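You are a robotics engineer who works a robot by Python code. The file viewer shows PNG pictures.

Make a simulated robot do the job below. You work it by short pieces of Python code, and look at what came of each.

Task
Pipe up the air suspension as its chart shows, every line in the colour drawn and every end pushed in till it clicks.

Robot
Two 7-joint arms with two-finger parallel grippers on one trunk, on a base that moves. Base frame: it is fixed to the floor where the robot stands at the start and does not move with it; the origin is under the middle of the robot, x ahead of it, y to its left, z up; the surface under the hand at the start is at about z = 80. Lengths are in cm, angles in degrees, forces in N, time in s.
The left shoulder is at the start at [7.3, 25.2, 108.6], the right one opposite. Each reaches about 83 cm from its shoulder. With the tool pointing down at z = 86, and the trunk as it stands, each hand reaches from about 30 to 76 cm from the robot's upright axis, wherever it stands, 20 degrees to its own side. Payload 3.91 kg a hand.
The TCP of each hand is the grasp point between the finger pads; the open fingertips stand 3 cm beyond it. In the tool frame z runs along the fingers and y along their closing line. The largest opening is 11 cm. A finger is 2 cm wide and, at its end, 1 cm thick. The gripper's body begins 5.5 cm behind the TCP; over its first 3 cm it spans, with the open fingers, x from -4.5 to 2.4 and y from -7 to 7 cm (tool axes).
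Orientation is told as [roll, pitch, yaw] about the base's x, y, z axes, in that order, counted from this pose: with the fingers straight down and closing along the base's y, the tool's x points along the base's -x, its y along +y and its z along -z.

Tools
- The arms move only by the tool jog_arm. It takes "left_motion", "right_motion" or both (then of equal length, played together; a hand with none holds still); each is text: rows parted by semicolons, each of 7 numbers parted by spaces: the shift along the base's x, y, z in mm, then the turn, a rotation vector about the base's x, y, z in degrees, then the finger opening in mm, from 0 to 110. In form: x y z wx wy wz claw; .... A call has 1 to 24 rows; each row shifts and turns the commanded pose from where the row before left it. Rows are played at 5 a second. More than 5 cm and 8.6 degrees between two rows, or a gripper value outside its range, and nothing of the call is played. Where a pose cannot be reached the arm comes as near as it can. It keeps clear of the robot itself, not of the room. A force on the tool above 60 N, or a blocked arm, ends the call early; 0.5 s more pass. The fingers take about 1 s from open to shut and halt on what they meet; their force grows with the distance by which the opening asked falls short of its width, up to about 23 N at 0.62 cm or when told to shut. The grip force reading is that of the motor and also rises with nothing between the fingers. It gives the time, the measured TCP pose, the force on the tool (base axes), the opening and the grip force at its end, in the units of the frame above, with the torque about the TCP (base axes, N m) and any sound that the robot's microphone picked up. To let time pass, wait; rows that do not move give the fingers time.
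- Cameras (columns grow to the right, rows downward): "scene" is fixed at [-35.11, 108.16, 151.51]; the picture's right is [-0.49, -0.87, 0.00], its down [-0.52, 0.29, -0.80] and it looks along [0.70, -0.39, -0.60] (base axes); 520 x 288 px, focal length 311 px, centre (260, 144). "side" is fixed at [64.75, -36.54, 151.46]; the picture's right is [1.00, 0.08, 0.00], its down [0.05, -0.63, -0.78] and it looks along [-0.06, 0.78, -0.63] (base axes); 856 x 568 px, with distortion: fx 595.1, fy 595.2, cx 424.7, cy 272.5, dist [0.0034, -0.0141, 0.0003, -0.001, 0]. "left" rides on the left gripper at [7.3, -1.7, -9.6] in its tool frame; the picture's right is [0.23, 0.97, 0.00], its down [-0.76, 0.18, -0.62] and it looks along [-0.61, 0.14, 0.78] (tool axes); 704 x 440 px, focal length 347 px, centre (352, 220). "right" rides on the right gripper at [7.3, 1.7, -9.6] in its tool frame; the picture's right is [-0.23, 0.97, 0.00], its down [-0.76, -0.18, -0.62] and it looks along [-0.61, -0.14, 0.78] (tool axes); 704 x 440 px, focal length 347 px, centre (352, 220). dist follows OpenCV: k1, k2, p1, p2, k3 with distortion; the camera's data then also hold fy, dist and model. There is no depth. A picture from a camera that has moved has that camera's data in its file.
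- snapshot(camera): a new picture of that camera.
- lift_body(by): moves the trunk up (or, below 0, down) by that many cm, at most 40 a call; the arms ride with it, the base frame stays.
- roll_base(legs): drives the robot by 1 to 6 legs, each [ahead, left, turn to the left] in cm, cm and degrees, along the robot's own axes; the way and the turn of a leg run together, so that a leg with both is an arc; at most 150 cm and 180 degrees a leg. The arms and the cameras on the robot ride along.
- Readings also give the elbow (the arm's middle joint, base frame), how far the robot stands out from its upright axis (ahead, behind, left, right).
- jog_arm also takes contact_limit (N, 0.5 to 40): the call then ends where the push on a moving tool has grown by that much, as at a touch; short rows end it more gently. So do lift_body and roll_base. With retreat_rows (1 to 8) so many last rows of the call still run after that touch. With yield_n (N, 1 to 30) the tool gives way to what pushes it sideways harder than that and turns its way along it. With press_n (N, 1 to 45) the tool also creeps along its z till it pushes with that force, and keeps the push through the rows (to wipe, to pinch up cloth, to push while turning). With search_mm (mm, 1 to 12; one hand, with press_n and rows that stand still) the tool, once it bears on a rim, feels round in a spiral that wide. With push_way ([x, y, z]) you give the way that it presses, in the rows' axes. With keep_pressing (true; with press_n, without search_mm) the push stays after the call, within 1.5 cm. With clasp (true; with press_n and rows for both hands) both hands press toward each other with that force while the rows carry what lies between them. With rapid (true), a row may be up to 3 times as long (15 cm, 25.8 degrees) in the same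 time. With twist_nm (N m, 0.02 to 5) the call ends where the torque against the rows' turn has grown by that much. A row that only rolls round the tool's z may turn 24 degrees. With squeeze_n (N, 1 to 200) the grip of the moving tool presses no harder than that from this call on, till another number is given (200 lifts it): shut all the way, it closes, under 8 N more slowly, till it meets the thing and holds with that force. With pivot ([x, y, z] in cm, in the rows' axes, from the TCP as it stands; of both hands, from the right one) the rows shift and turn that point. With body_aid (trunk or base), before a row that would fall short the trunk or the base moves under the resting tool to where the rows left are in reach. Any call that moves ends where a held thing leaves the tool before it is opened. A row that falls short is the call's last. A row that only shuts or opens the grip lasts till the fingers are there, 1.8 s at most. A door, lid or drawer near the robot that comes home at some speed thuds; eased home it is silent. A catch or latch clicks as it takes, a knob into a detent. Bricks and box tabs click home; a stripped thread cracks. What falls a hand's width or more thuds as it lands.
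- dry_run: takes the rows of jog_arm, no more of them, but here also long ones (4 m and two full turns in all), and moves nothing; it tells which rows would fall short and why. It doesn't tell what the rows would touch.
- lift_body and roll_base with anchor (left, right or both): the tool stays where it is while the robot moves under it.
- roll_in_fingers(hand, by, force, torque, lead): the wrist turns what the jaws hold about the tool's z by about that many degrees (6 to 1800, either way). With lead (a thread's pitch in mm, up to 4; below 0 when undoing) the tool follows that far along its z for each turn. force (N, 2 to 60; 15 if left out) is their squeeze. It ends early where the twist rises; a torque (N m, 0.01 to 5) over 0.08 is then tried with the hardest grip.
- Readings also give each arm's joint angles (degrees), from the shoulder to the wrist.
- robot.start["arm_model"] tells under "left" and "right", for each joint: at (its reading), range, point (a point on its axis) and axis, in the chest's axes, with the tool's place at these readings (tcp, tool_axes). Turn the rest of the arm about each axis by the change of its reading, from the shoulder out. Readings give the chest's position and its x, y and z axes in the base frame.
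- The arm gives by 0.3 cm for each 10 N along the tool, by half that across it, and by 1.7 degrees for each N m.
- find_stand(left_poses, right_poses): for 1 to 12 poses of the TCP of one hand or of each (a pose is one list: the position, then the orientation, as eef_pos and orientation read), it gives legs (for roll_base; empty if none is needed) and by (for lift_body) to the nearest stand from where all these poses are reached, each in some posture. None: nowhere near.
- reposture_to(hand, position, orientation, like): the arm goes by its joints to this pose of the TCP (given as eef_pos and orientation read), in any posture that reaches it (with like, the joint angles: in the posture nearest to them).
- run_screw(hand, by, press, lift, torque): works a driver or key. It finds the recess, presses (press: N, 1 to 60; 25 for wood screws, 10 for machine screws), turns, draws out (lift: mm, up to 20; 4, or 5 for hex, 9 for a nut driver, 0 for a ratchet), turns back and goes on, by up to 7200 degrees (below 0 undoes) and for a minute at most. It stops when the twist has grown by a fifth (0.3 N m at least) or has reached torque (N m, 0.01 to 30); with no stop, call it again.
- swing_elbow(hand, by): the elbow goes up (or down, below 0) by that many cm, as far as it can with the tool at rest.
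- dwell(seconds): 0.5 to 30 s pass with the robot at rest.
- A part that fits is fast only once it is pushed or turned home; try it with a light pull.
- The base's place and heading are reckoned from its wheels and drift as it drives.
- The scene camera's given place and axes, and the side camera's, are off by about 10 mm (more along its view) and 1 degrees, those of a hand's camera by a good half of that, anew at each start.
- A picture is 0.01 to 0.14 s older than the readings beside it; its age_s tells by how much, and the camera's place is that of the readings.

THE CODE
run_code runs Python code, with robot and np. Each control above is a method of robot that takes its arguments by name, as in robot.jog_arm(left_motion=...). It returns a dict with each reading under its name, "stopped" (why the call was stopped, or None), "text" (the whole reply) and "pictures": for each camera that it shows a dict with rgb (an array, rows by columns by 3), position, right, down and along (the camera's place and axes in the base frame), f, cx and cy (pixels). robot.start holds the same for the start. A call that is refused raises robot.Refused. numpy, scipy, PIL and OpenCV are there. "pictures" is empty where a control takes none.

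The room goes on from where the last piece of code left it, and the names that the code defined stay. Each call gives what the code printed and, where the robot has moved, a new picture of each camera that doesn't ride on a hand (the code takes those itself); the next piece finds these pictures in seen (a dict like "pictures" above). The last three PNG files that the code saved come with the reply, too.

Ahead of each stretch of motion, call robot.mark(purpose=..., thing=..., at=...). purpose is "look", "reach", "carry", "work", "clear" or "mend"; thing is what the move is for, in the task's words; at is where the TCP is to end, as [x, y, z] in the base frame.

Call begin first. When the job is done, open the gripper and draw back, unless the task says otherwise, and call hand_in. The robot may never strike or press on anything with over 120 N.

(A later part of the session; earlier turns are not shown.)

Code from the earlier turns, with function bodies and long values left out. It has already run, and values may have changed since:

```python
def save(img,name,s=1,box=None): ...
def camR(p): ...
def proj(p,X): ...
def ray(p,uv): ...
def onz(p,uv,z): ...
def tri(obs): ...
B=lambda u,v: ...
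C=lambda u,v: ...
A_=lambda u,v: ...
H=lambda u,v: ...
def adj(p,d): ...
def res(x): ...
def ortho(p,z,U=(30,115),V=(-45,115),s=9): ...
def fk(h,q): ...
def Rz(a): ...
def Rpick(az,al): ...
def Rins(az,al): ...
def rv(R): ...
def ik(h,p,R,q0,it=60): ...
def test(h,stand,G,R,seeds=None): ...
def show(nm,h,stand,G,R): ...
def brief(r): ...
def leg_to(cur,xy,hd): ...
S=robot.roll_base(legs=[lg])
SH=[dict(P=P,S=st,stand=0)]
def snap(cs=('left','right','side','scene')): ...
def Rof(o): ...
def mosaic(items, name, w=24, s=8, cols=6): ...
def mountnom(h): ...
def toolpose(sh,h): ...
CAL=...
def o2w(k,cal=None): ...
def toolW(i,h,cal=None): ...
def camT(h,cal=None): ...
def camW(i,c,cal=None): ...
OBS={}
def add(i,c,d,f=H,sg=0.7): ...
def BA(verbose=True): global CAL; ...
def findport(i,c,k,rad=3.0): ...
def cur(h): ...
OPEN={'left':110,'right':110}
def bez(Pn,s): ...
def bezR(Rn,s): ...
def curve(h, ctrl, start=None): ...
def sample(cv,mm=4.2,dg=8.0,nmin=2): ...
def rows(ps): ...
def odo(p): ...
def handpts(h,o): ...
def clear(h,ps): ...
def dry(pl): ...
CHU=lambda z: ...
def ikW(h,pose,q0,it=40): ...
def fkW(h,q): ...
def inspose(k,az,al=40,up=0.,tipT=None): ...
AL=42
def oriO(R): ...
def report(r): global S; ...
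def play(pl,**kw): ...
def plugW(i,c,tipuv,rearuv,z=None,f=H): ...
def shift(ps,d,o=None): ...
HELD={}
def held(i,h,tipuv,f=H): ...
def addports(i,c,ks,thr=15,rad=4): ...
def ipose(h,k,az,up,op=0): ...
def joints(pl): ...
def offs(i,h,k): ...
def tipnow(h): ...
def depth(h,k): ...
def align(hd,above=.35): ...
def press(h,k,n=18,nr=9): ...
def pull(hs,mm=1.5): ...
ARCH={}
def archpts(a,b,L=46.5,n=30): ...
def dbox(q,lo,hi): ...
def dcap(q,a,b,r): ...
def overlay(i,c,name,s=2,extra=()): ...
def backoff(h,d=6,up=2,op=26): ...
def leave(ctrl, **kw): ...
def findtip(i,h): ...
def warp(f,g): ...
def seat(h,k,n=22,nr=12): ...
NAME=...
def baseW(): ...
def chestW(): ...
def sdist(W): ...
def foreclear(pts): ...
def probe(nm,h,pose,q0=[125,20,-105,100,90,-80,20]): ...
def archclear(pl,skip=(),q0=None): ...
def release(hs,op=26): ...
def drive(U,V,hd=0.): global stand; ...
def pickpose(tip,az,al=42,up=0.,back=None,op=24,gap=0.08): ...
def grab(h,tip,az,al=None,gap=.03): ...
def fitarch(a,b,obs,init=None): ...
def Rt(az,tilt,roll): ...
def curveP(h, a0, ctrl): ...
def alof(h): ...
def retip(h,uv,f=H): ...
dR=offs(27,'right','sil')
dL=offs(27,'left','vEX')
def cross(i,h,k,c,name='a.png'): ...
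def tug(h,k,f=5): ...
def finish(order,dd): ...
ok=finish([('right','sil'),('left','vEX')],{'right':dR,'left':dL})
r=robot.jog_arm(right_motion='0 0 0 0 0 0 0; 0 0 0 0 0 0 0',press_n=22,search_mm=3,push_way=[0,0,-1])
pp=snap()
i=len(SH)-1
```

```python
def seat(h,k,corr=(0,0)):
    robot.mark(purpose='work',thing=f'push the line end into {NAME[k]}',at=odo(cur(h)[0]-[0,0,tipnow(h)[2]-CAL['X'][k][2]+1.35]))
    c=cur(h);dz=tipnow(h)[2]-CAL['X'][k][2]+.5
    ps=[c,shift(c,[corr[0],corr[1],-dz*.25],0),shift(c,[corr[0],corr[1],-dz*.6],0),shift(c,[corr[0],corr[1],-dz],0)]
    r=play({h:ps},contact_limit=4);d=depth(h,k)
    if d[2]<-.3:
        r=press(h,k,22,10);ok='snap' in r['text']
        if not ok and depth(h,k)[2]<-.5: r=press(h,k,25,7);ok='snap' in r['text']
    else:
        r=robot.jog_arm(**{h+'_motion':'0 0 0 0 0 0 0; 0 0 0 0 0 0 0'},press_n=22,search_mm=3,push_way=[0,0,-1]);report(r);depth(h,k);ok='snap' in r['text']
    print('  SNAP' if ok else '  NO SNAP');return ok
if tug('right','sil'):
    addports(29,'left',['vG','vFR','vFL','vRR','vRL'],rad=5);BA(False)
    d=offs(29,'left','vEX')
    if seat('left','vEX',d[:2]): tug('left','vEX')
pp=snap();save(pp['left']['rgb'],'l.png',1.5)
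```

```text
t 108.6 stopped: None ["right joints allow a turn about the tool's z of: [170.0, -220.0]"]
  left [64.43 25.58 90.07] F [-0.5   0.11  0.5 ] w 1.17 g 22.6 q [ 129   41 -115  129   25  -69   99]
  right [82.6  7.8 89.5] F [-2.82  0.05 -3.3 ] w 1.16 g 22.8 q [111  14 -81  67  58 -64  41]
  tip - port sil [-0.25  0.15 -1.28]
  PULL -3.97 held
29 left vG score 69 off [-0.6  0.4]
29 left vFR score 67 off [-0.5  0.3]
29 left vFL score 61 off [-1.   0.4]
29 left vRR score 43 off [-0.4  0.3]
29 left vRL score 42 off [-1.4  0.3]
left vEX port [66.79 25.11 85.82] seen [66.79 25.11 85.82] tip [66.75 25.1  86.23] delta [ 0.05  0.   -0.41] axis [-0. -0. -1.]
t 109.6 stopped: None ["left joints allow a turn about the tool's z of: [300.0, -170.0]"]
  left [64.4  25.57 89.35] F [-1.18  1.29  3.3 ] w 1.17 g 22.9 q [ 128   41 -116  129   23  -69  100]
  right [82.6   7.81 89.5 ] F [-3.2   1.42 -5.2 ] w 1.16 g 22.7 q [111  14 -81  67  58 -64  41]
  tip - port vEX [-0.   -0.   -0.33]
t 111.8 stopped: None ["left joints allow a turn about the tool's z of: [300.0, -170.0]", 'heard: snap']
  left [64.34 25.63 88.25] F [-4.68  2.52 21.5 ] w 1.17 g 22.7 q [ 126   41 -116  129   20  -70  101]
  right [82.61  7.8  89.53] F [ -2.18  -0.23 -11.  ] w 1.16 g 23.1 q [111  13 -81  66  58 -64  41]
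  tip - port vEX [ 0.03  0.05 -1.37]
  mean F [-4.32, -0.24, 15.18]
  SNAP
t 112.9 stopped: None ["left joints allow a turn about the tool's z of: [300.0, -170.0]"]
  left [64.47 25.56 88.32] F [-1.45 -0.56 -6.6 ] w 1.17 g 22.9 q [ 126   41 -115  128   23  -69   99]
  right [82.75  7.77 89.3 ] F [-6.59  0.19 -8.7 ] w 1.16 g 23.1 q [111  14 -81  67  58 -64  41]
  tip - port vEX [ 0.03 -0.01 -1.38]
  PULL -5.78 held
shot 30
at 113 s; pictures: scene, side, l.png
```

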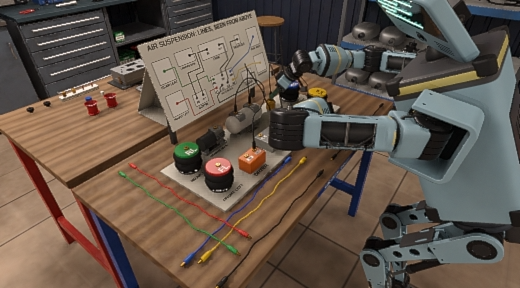

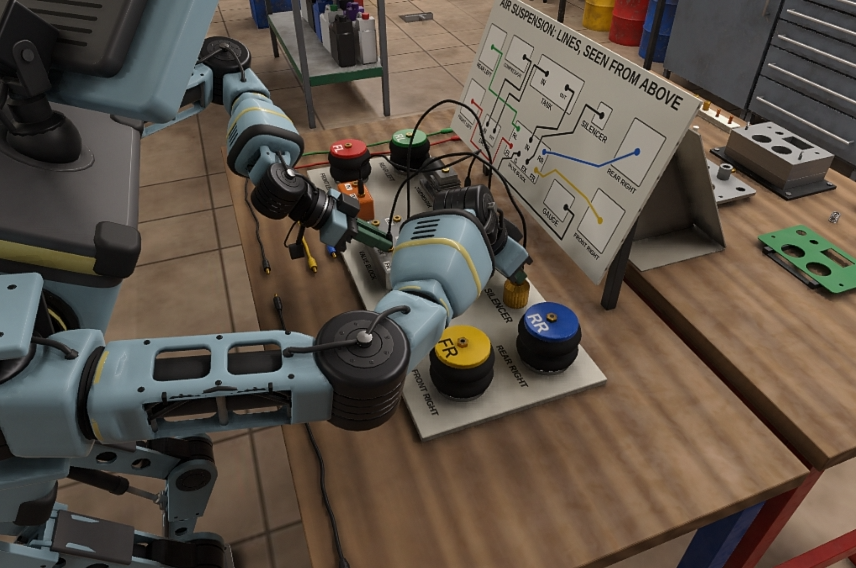

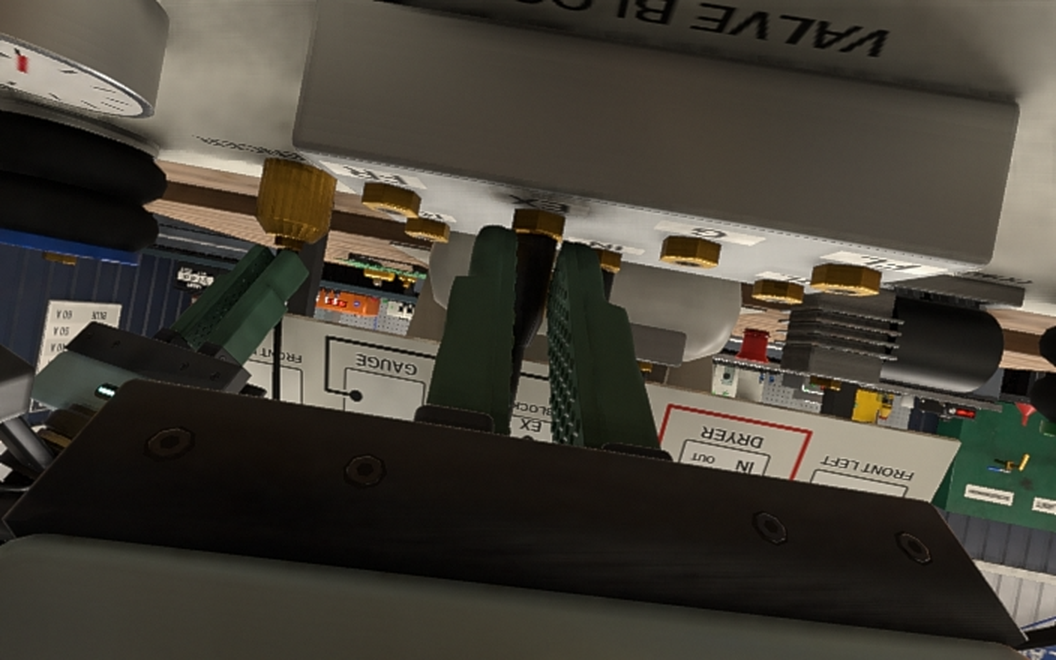

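```python
ARCH['A4']=archpts('sil','vEX')
add(1,'left',dict(k4L=(907,145)))
k4L,az4L=plugW(1,'left',(907,145),(820,126));k4R,az4R=plugW(1,'side',(268.3,274.5),(265,258),f=lambda u,v:(u,v))
disp=np.r_[np.array([12,48])-baseW()[0],0]
sR=shift(pickpose(k4R,az4R,50,up=8),-disp);p_=pickpose(k4L,az4L,AL);sL=(p_[0]+[0,3,10]-disp,Rpick(90,62),24)
release(['left','right'])
pl=sample({'left':curve('left',[backoff('left',12,4),(sL[0]+[3,-8,4],Rins(-60,5),24),sL]),'right':curve('right',[backoff('right',24,5),(sR[0]+[8,0,12],Rins(70,0),24),sR])})
r=dry(pl);archclear(pl,skip=['A4']);print([round(np.linalg.norm(a[0]-b[0])) for a,b in zip(pl['left'],pl['right'])])
robot.mark(purpose='reach',thing='right end of the black line for compressor to dryer IN',at=odo(pickpose(k4R,az4R)[0]))
if 'every row' in r['text']:
    play(pl);drive(12,48);pp=snap();save(pp['right']['rgb'],'r.png',2);save(pp['left']['rgb'],'l.png',2);overlay(len(SH)-1,'side','a.png')
```

```text
plug [44.91 87.09 80.71] len 4.5 az 91.3
plug [44.91 31.78 80.71] len 5.35 az -91.7
t 114.7 stopped: None ["left joints allow a turn about the tool's z of: [300.0, -170.0]", "right joints allow a turn about the tool's z of: [170.0, -220.0]"]
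  left [64.49 25.57 88.33] F [0.71 0.12 0.1 ] w 2.57 g 0.1 q [ 126   41 -115  128   23  -69   99]
  right [82.78  7.79 89.35] F [0.22 0.01 0.2 ] w 2.56 g 0.0 q [111  13 -81  66  59 -64  40]
left 18 rows {'fing': (0.1, 'valve', 0), 'body': (5.7, 'valve', 0), 'cam': (5.5, 'table', 0), 'wrist': (11.9, 'table', 0)}
right 18 rows {'fing': (0.2, 'sil', 0), 'body': (2.9, 'RR', 0), 'cam': (4.1, 'FR', 2), 'wrist': (8.4, 'FR', 1)}
left hand would fall short: row 5, 6, 7 (row 5: joint 4 at its end (1 is at the shoulder); short by 1.5 cm and 3.0 degrees; another posture of the arm reaches the last pose; with body_aid the robot looks for a place from which the rows are in reach)
left q [ 127   75  -95  143   81 -115  -24] margin (0, 5) q2max 75 err 3.1 fore (13.8, 'table', 1) {'A1': (3.3, 'fing', 0), 'A4': (4.7, 'body', 0)}
right q [ 140    8 -113  121  110 -102   18] margin (13, 17) q2max 36 err 0.0 fore (7.0, 'FR', 0) {'A4': (1.1, 'body', 0)}
[26, 25, 26, 26, 28, 29, 31, 33, 35, 37, 39, 40, 42, 43, 45, 46, 48, 49, 50]
at 115 s; pictures: scene, side
```

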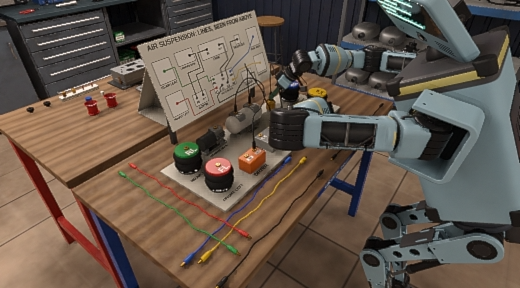

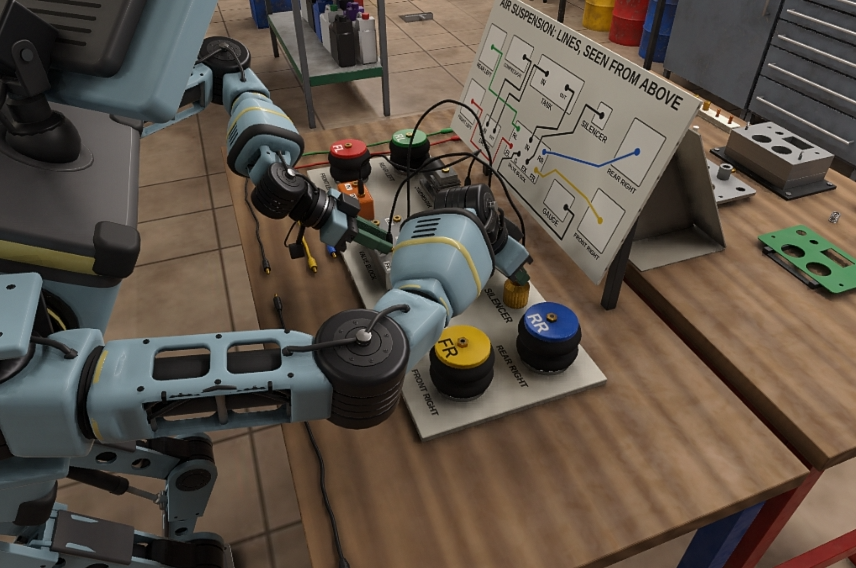

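```python
ST=(10.5,50);disp=np.r_[np.array(ST)-baseW()[0],0]
FUT=disp
probe('k4L','left',pickpose(k4L,az4L,AL));probe('k4R','right',pickpose(k4R,az4R,AL))
for a in[-35,-45,-55]:probe(f'comp{a}','left',inspose('comp',a,42))
probe('dIN','right',inspose('dIN',0,42))
FUT=np.zeros(3)
sR=shift(pickpose(k4R,az4R,50,up=8),-disp);sL=(np.array([52,41,93.]),Rpick(90,65),24)
pl=sample({'left':curve('left',[(backoff('left',8,4)[0],Rins(-12,40),26),(np.array([54,32,96.]),Rins(-50,5),24),sL]),'right':curve('right',[backoff('right',24,7),(sR[0]+[8,0,12],Rins(70,0),24),sR])})
r=dry(pl);archclear(pl,skip=['A4']);print([round(np.linalg.norm(a[0]-b[0])) for a,b in zip(pl['left'],pl['right'])])
```

```text
k4L        l [ 130   42 -130  133   75 -109    5] err 0.0 marg 6 elb [ 44.  95. 111.] fore (11.1, 'table') (3.2, 'body', 'table')
k4R        r [ 130    3 -123  114  101 -102   17] err 0.0 marg 13 elb [ 51.  25. 113.] fore (11.1, 'table') (3.2, 'body', 'table')
comp-35    l [110   2 -73  54  61 -57  17] err 0.0 marg 25 elb [ 51.  73. 104.] fore (8.1, 'FL') (4.2, 'cam', 'FL')
comp-45    l [110   2 -70  50  70 -56  -1] err 0.0 marg 25 elb [ 51.  73. 104.] fore (8.1, 'FL') (3.8, 'cam', 'FL')
comp-55    l [110   0 -66  42  79 -58 -20] err 0.0 marg 23 elb [ 51.  72. 104.] fore (8.1, 'FL') (3.9, 'cam', 'RL')
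dIN        r [118  18 -94 110  44 -89  94] err 0.0 marg 26 elb [ 50.  17. 107.] fore (15.1, 'dryer') (7.1, 'body', 'FL')
left 17 rows {'fing': (0.1, 'valve', 0), 'body': (5.7, 'valve', 0), 'cam': (5.5, 'table', 0), 'wrist': (11.9, 'table', 0)}
right 17 rows {'fing': (0.2, 'sil', 0), 'body': (2.9, 'RR', 0), 'cam': (4.4, 'FR', 1), 'wrist': (8.6, 'FR', 1)}
every row is in reach
left q [ 136   52 -106  128   89 -106  -16] margin (9, 4) q2max 54 err 0.0 fore (14.1, 'table', 0) {'A1': (3.3, 'fing', 0), 'A4': (4.7, 'body', 0)}
right q [ 140   11 -114  122  108 -102   14] margin (13, 15) q2max 37 err 0.0 fore (7.0, 'FR', 0) {'A4': (1.1, 'body', 0)}
[26, 25, 25, 25, 26, 27, 28, 30, 31, 33, 34, 35, 37, 38, 40, 41, 43, 44]
at 115 s; pictures: scene, side
```

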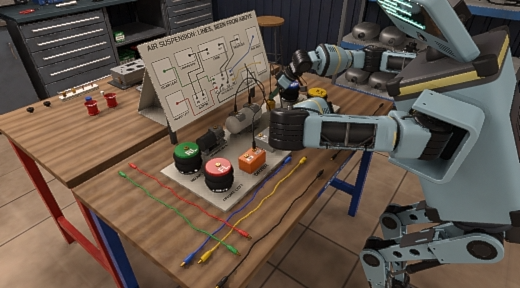

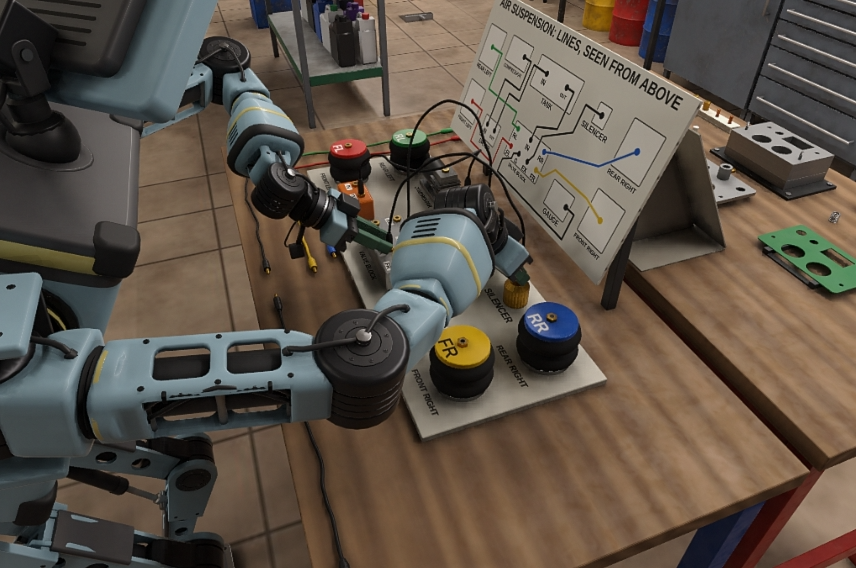

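```python
play(pl);drive(*ST);pp=snap();save(pp['right']['rgb'],'r.png',2);save(pp['left']['rgb'],'l.png',2);overlay(len(SH)-1,'side','a.png')
```

```text
t 118.5 stopped: None ["left joints allow a turn about the tool's z of: [150.0, -190.0]", "right joints allow a turn about the tool's z of: [170.0, -190.0]"]
  left [51.91 41.09 93.32] F [ 0.11 -0.49 -0.6 ] w 2.46 g 0.1 q [ 149   48 -121  128   93  -96  -16]
  right [45.67 -2.   91.4 ] F [ 0.36  0.06 -0.8 ] w 2.46 g 0.1 q [ 141   12 -114  122  108 -101   14]
t 122.2 stopped: None []
  left [51.65 78.01 93.21] F [ 0.05 -0.13  0.  ] w 2.46 g 0.1 q [ 149   48 -121  128   93  -96  -16]
  right [44.93 35.02 91.47] F [-0.39 -0.38  1.2 ] w 2.46 g 0.1 q [ 141   12 -114  122  108 -101   14]
(array([10.64, 49.34]), np.float64(-0.6496261788723448))
shot 31
at 122 s; pictures: scene, side, r.png, l.png, a.png
```

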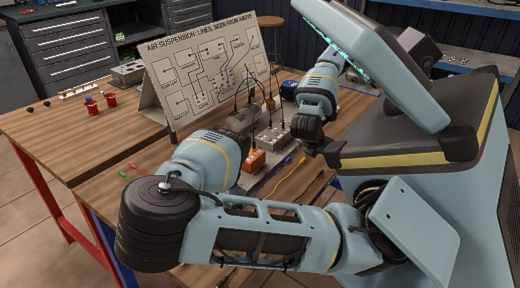

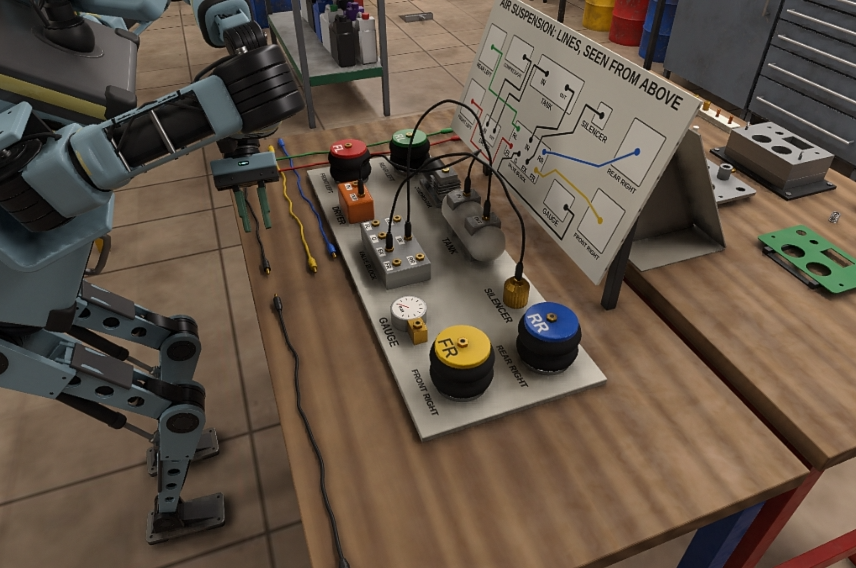

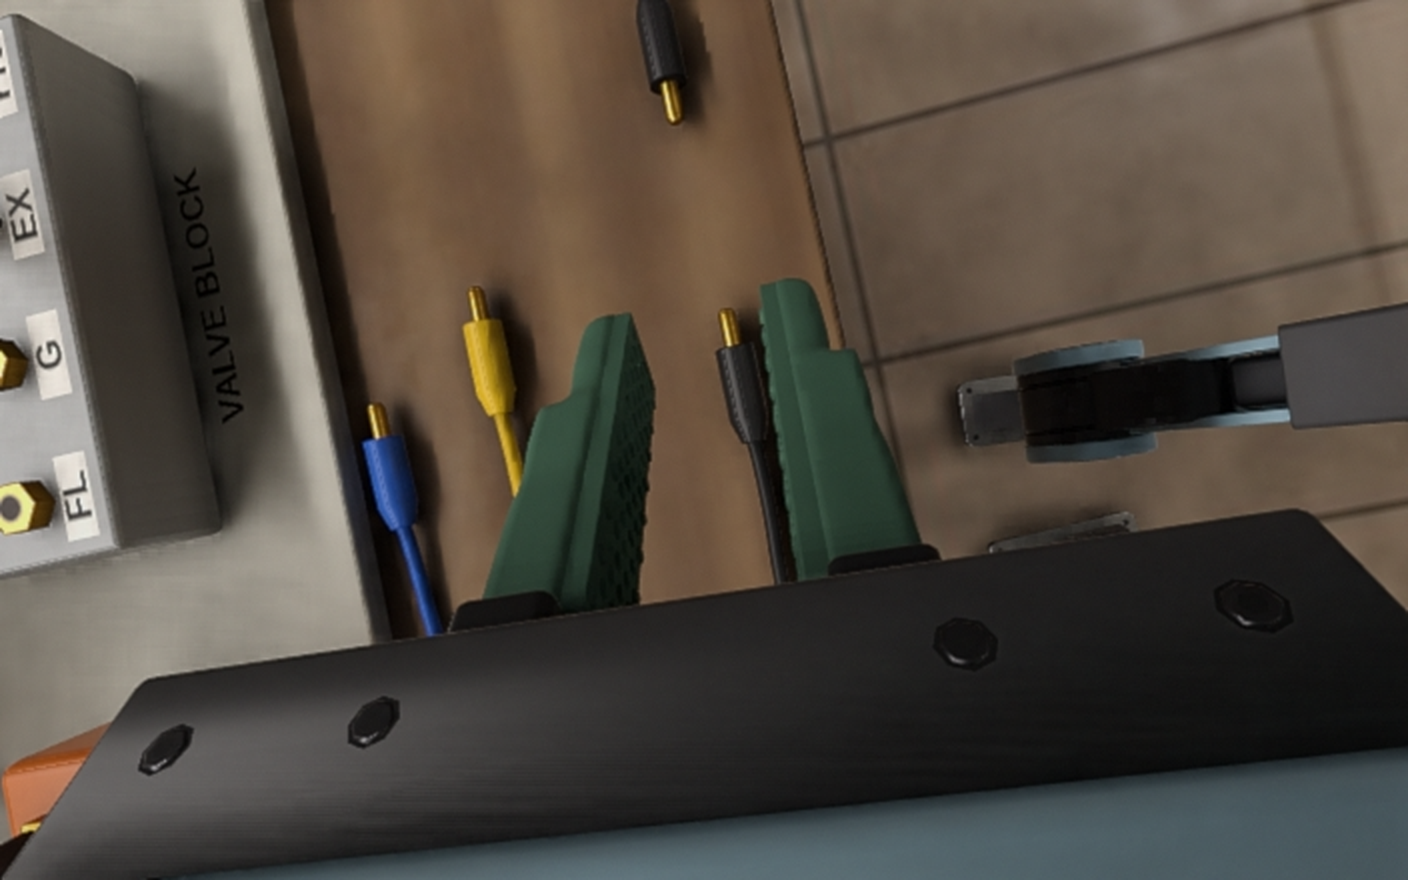

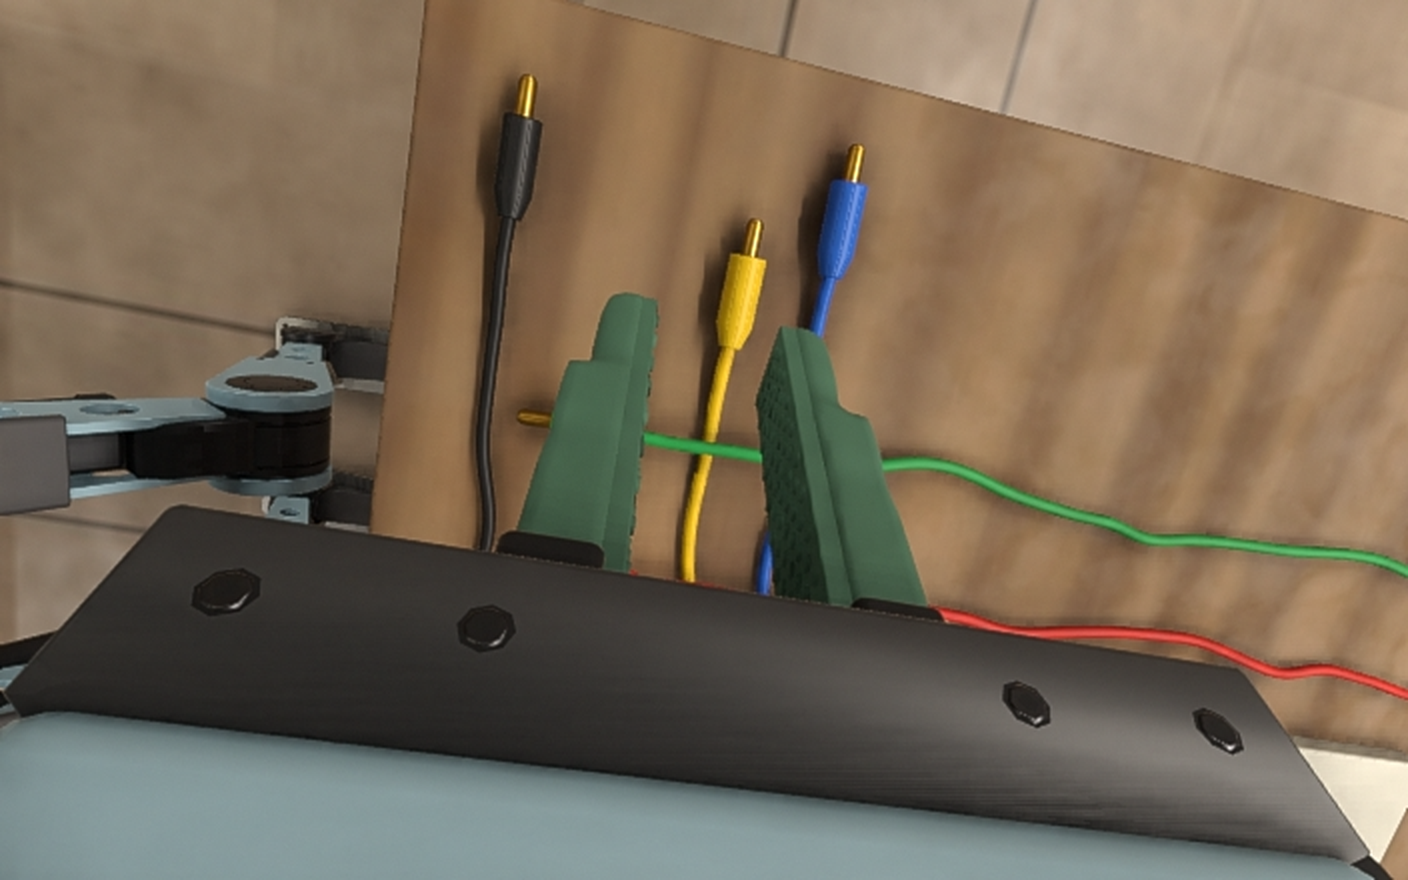

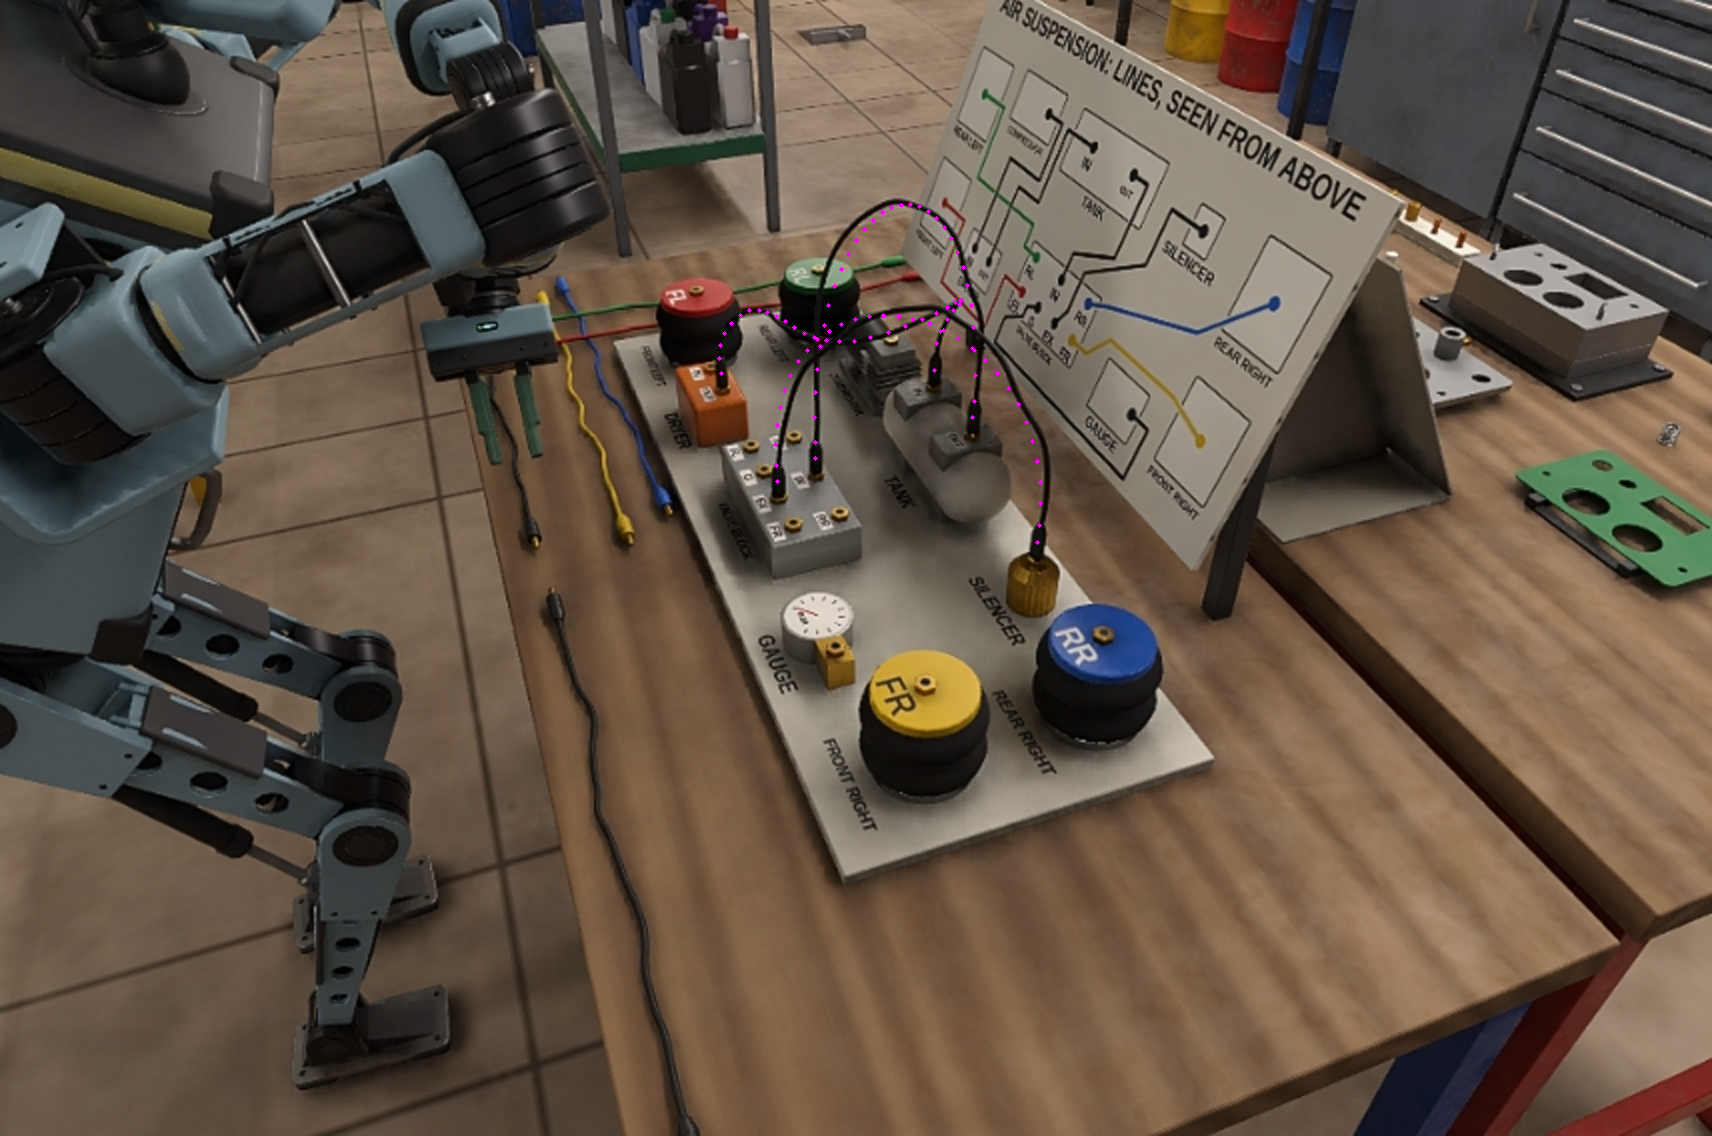

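```python
add(31,'right',dict(k3L=(675,125),yelR=(475,286),blueR=(375,403),vFL=(8,507)))
add(1,'left',dict(yelL=(803,285),blueL=(839,339)))
add(31,'left',dict(k4L=(528,73),yelL=(756,219),blueL=(857,144),grnN=(517,416)));BA()
ZT=CAL['X']['k1L'][2]-.6
tipR,azR=plugW(31,'right',(726,308),(754,441));k4L,az4L=plugW(31,'left',(528,73),(509,218))
def grab(h,tip,az,al=None,gap=.03,op=None):
    g=pickpose(tip,az,al or AL,op=op or OPEN[h],gap=gap);hgt=cur(h)[0][2]-g[0][2]
    ps=sample({h:curve(h,[shift(g,[0,0,hgt*.6]),shift(g,[0,0,hgt*.25]),g])},mm=1.3 if hgt<5 else 2.)[h]
    ps+=[g,shift(g,[0,0,0],0)]
    r=robot.dry_run(**{h+'_motion':'; '.join(rows(ps))});assert 'every row' in r['text'],r['text']
    return play({h:ps})
grab('right',tipR,azR)
pp=snap(['right']);save(pp['right']['rgb'],'r.png',2)
c=cur('right');hold=(c[0]+[.5,1.5,9],Rpick(-90,85),0)
hL=pickpose(k4L+[0,-.5,0],az4L,AL,up=3,op=24)
pl=sample({'right':curve('right',[shift(c,[0,0,5],0),hold]),'left':curve('left',[shift(hL,[0,0,4]),hL])})
r=dry(pl);archclear(pl)
robot.mark(purpose='reach',thing='left end of the black line for compressor to dryer IN',at=odo(hL[0]-[0,0,3]))
if 'every row' in r['text'] and S['right_gripper_width']>1.0:
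    play(pl);pp=snap();save(pp['left']['rgb'],'l.png',2)
```

```text
rms 0.55 fg [0.98 2.95 0.1 ]
left [ 0.26 -0.12 -0.59  0.38  0.71  0.21] [0.03 0.02 0.04 0.06 0.09 0.07]
right [ 0.03 -0.21 -0.14 -0.43 -0.2  -0.66] [0.03 0.02 0.04 0.07 0.1  0.06]
stand 3 [-0.21  0.88 -0.    0.63] [0.07 0.07 0.04 0.14]
stand 4 [-0.05  2.14 -0.03  1.23] [0.09 0.09 0.04 0.16]
out: [((0, 'left', 'k3L'), [4.4, -2.3])]
plug [45.02 31.9  80.74] len 4.49 az -89.6
plug [44.78 86.99 80.74] len 4.54 az 91.0
t 124.3 stopped: None ["right joints allow a turn about the tool's z of: [150.0, -190.0]"]
  left [51.06 79.09 93.41] F [0.86 0.72 0.4 ] w 2.46 g 0.1 q [ 150   49 -120  128   94  -97  -17]
  right [45.17 36.04 82.87] F [ 0.91 -0.17 -0.1 ] w 1.17 g 22.8 q [ 135    1 -126  116  103  -98   16]
shot 32
right 8 rows {'fing': (0.1, 'table', 0), 'body': (3.2, 'table', 0), 'cam': (13.6, 'table', 0), 'wrist': (7.5, 'table', 0)}
left 8 rows {'fing': (3.2, 'table', 8), 'body': (6.3, 'table', 8), 'cam': (16.7, 'table', 8), 'wrist': (10.6, 'table', 8)}
every row is in reach
right q [132  34 -96 133  97 -89   7] margin (11, 8) q2max 34 err 0.0 fore (11.0, 'table', 0) {}
left q [ 137   40 -129  136   81 -109    5] margin (4, 3) q2max 51 err 0.0 fore (14.1, 'table', 8) {}
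t 126.4 stopped: None ["left joints allow a turn about the tool's z of: [170.0, -160.0]", "right joints allow a turn about the tool's z of: [170.0, -180.0]"]
  left [45.05 82.41 85.88] F [ 1.17  0.69 -0.2 ] w 2.46 g 0.1 q [ 140   38 -134  135   82 -105    5]
  right [45.6  37.42 91.78] F [-0.12 -0.28 -0.3 ] w 1.17 g 23.3 q [ 143   33 -108  133  101  -78    6]
shot 33
at 126 s; pictures: scene, side, r.png, l.png
```

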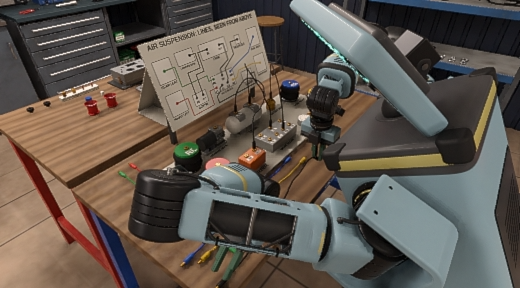

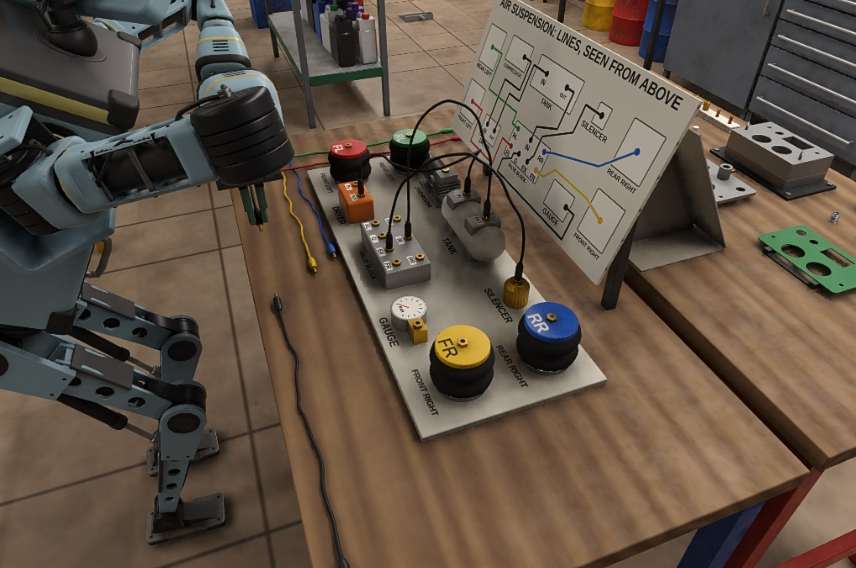

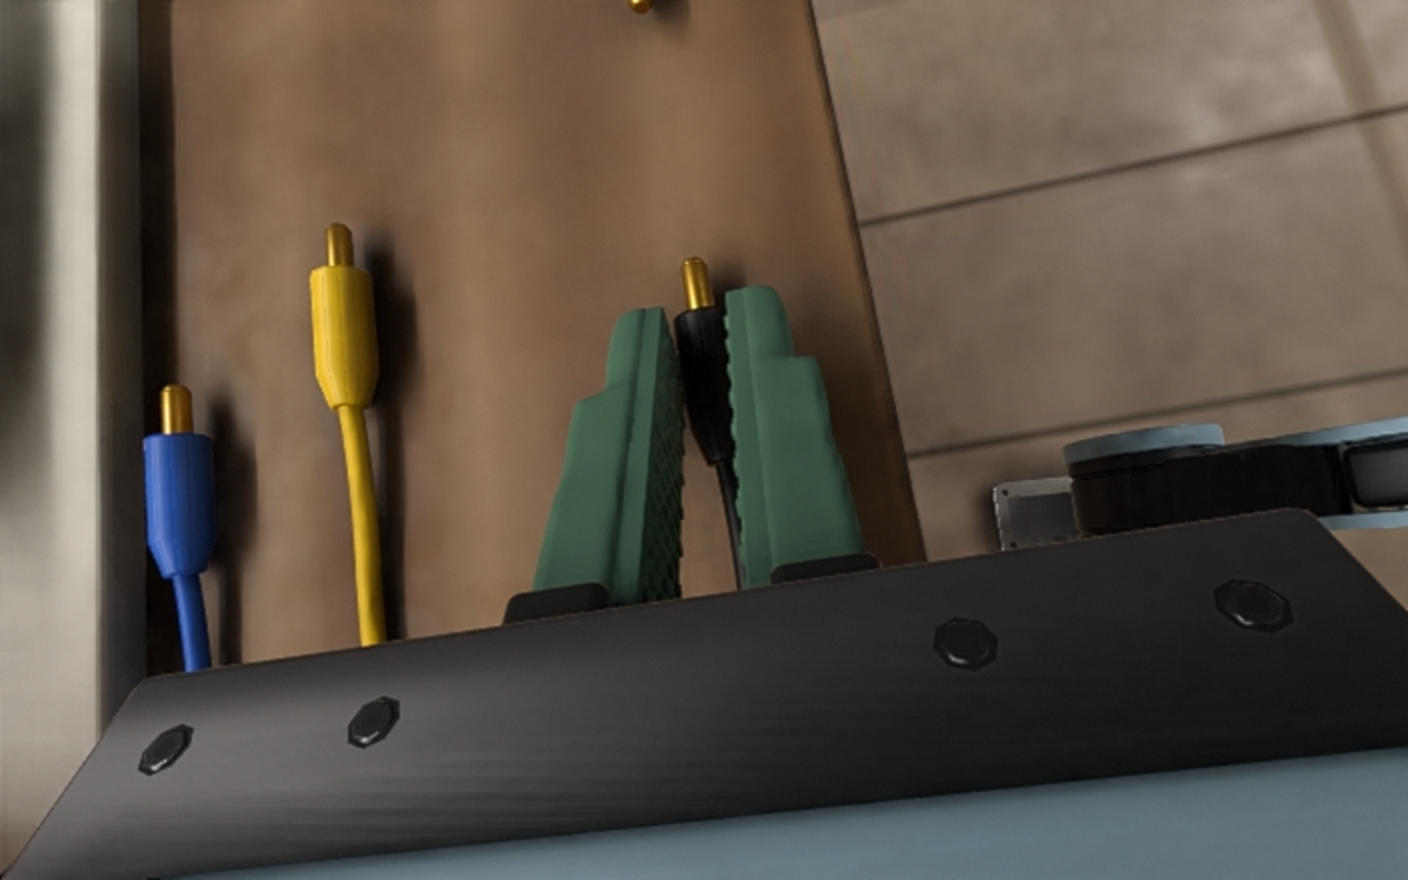

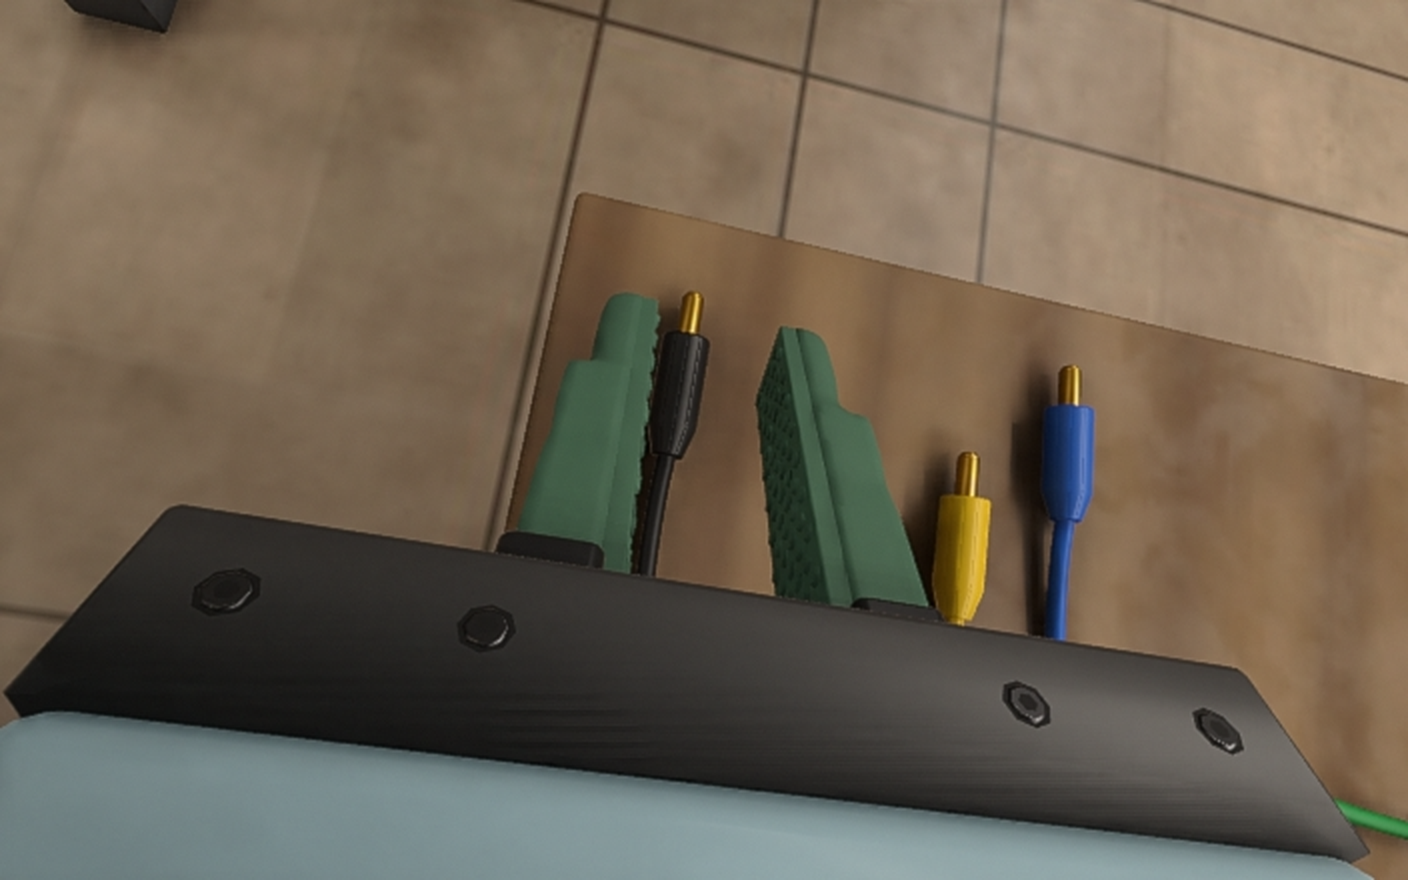

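```python
OBS[(0,'left')].pop('k3L');add(32,'right',dict(yelR=(337,223),blueR=(174,384)));add(33,'left',dict(yelL=(969,452),blueL=(1071,365)));BA(False)
ZT=CAL['X']['k1L'][2]-.6
held(32,'right',(693,257))
tipL,azL=plugW(33,'left',(694,292),(666,458))
grab('left',tipL,azL)
pp=snap(['left']);save(pp['left']['rgb'],'l.png',2)
HELD['left']=dict(tip=np.array([1.17,-.05,4.6]),d=np.array([.669,0,.743]))
cL=cur('left');cR=cur('right')
def handgap(pl):
    out=[];q={h:np.array(S[h+'_joint angles']) for h in pl}
    for j in range(len(pl['left'])):
        sp={}
        for h in pl:
            p,R,o=pl[h][j];q[h],e,m,pts=ikW(h,pl[h][j],q[h],10);t,M=mountnom(h)
            L=[([0,0,1.5],2),([0,0,-3],2.5)]+[([-1,y,-7],3.8) for y in(-4.5,0,4.5)]+[(t-M[:,2]*1.2,3.),([0,0,-12],4.5),([0,0,-19],5.5)]
            sp[h]=[(p+R@np.array(c),r) for c,r in L]+[(pts[3]+s*(pts[5]-pts[3]),r) for s,r in[(0,7.5),(.35,7.5),(.55,8),(.75,7)]]
        out.append(round(min(np.linalg.norm(a-b)-ra-rb for a,ra in sp['left'] for b,rb in sp['right'])))
    print('gap between arms',out)
eR=ipose('right','dIN',-5,1.8);eL=ipose('left','comp',-50,1.8)
pl=sample({'left':curve('left',[(cL[0]+[2,-3,18],cL[1],0),(eL[0]+[-8,16,8],eL[1],0),eL]),
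       'right':warp(curve('right',[(cR[0]+[2,4,6],cR[1],0),(eR[0]+[-10,-3,8],eR[1],0),eR]),lambda s:s**1.1)},mm=3.6,dg=7)
r=dry(pl);archclear(pl);handgap(pl);print([round(np.linalg.norm(a[0]-b[0])) for a,b in zip(pl['left'],pl['right'])])
```

```text
held right [1.2  0.02 4.48] [ 0.67 -0.    0.74]
plug [44.9  87.19 80.74] len 4.57 az 90.4
t 128.0 stopped: None ["left joints allow a turn about the tool's z of: [180.0, -160.0]"]
  left [44.83 82.88 82.76] F [-0.45 -0.02  1.  ] w 1.17 g 23.1 q [ 135   37 -136  133   78 -103    7]
  right [45.53 37.51 91.79] F [ 0.72  0.89 -0.6 ] w 1.17 g 22.6 q [ 143   32 -108  133  101  -78    6]
shot 34
left 20 rows {'fing': (0.0, 'table', 0), 'body': (3.0, 'table', 0), 'cam': (5.5, 'FL', 20), 'wrist': (7.4, 'table', 0)}
right 20 rows {'fing': (3.3, 'dryer', 20), 'body': (7.6, 'FL', 20), 'cam': (12.1, 'FL', 20), 'wrist': (14.7, 'FL', 20)}
every row is in reach
left q [113   2 -70  47  77 -57  -9] margin (6, 1) q2max 43 err 0.0 fore (9.5, 'FL', 20) {}
right q [125  16 -97 110  50 -90 101] margin (11, 0) q2max 34 err 0.0 fore (16.8, 'dryer', 20) {'A2': (2.1, 'fing', 19)}
gap between arms [20, 20, 19, 18, 17, 17, 17, 17, 17, 15, 14, 13, 12, 11, 11, 10, 10, 10, 7, 4, 2]
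[46, 45, 43, 41, 39, 36, 34, 32, 30, 29, 27, 26, 24, 23, 22, 21, 21, 20, 20, 20, 20]
at 128 s; pictures: scene, side, l.png
```

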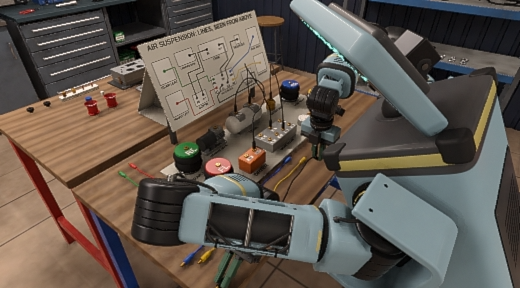

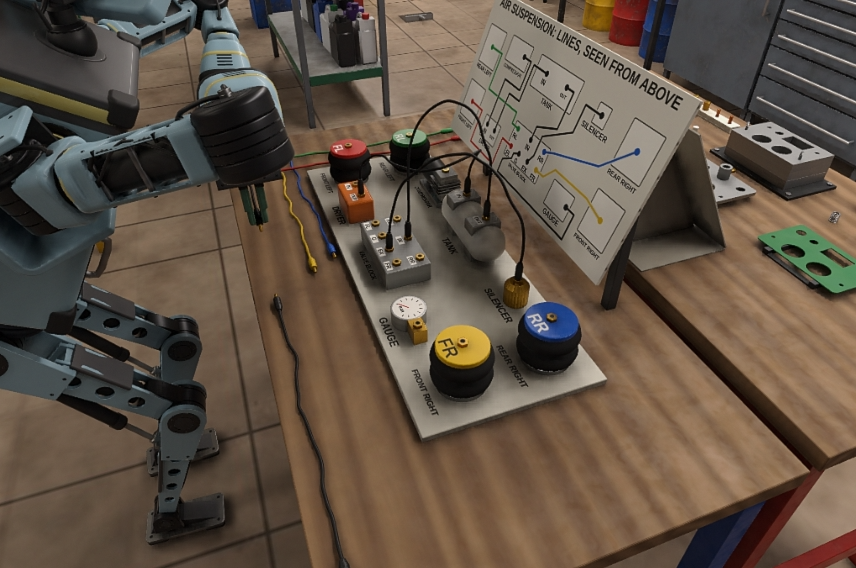

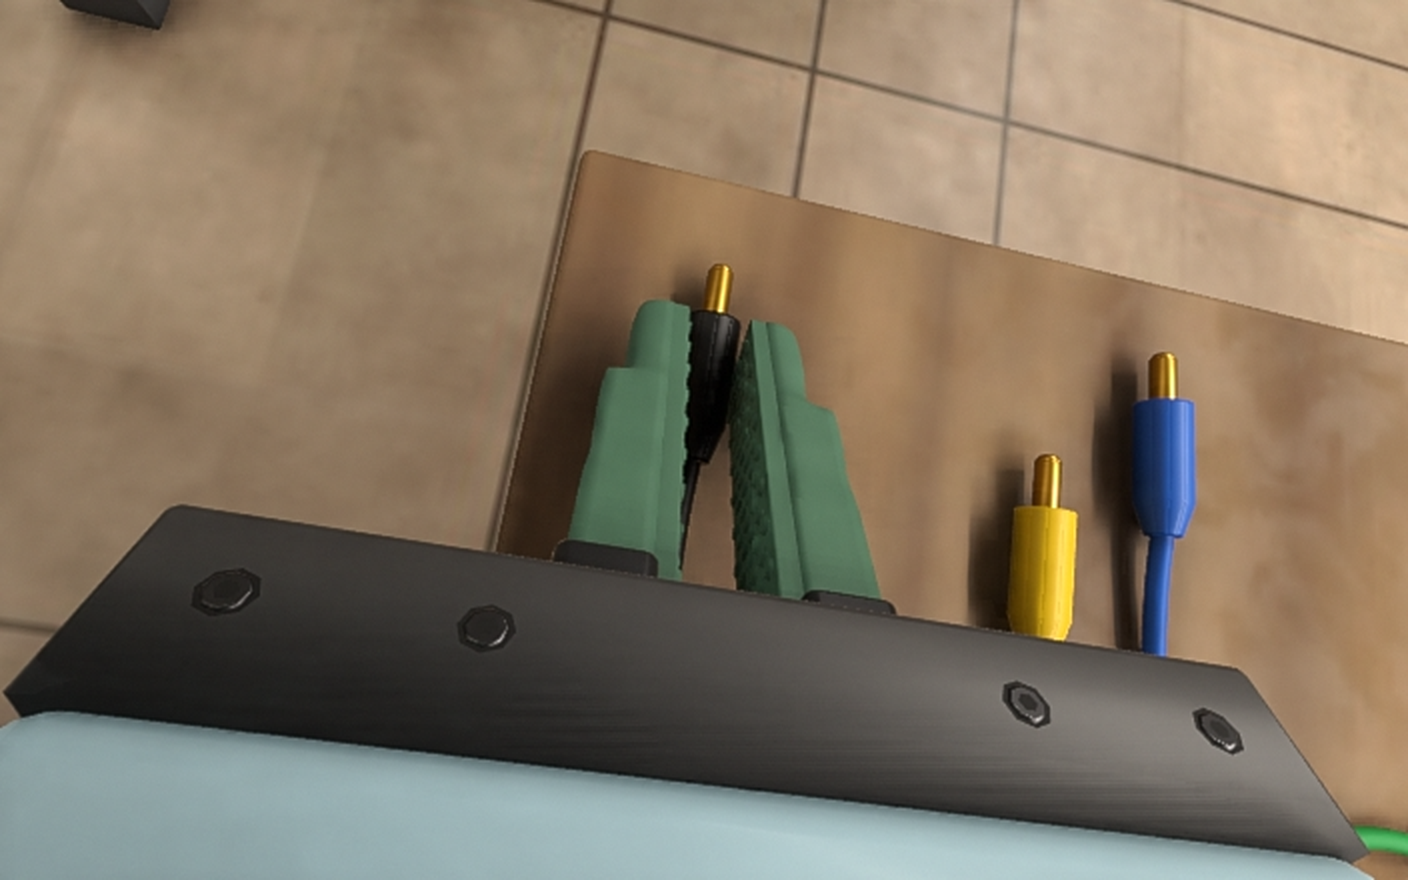

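```python
add(34,'left',dict(yelL=(1048,454),blueL=(1163,352)));BA(False);ZT=CAL['X']['k1L'][2]-.6
held(32,'right',(693,257));held(34,'left',(721,264))
eR=ipose('right','dIN',8,1.8);eL=ipose('left','comp',-55,1.8)
pl=sample({'left':curve('left',[(cL[0]+[2,-3,18],cL[1],0),(eL[0]+[-8,16,8],eL[1],0),eL]),
       'right':warp(curve('right',[(cR[0]+[2,4,6],cR[1],0),(eR[0]+[-10,-1,6],eR[1],0),eR]),lambda s:s**1.1)},mm=3.6,dg=7.5)
r=dry(pl);archclear(pl);handgap(pl)
robot.mark(purpose='carry',thing='black line to the compressor and dryer IN',at=odo(eL[0]))
if 'every row' in r['text']:
    play(pl);pp=snap();save(pp['right']['rgb'],'r.png',2);save(pp['left']['rgb'],'l.png',2)
    i=len(SH)-1;addports(i,'left',['comp'],rad=8);addports(i,'right',['dIN'],rad=8)
```

```text
held right [1.19 0.01 4.48] [ 0.67 -0.    0.74]
held left [ 1.32 -0.05  4.62] [ 0.67 -0.    0.75]
left 19 rows {'fing': (0.0, 'table', 0), 'body': (3.0, 'table', 0), 'cam': (5.6, 'RL', 19), 'wrist': (7.4, 'table', 0)}
right 19 rows {'fing': (3.3, 'dryer', 19), 'body': (9.1, 'FL', 19), 'cam': (12.4, 'table', 19), 'wrist': (15.7, 'dryer', 19)}
every row is in reach
left q [114   0 -69  42  82 -59 -19] margin (6, 1) q2max 43 err 0.0 fore (9.8, 'FL', 19) {}
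right q [120  22 -92 114  46 -84  86] margin (11, 0) q2max 34 err 0.0 fore (16.7, 'dryer', 19) {'A2': (2.1, 'fing', 19)}
gap between arms [20, 20, 19, 18, 17, 17, 17, 17, 17, 15, 14, 13, 12, 12, 11, 11, 11, 9, 6, 4]
t 132.3 stopped: None ["left joints allow a turn about the tool's z of: [150.0, -200.0]", "right joints allow a turn about the tool's z of: [150.0, -300.0]"]
  left [84.08 45.29 95.02] F [ 0.52  0.43 -0.2 ] w 1.17 g 23.1 q [121   1 -90  41 103 -50 -19]
  right [64.41 47.77 92.69] F [ 0.15  0.59 -0.6 ] w 1.17 g 22.6 q [ 138   18 -111  114   54  -70   98]
shot 35
35 left comp score 60 off [-0.9  1. ]
35 right dIN score 83 off [-2.2 -2.9]
at 133 s; pictures: scene, side, r.png, l.png
```

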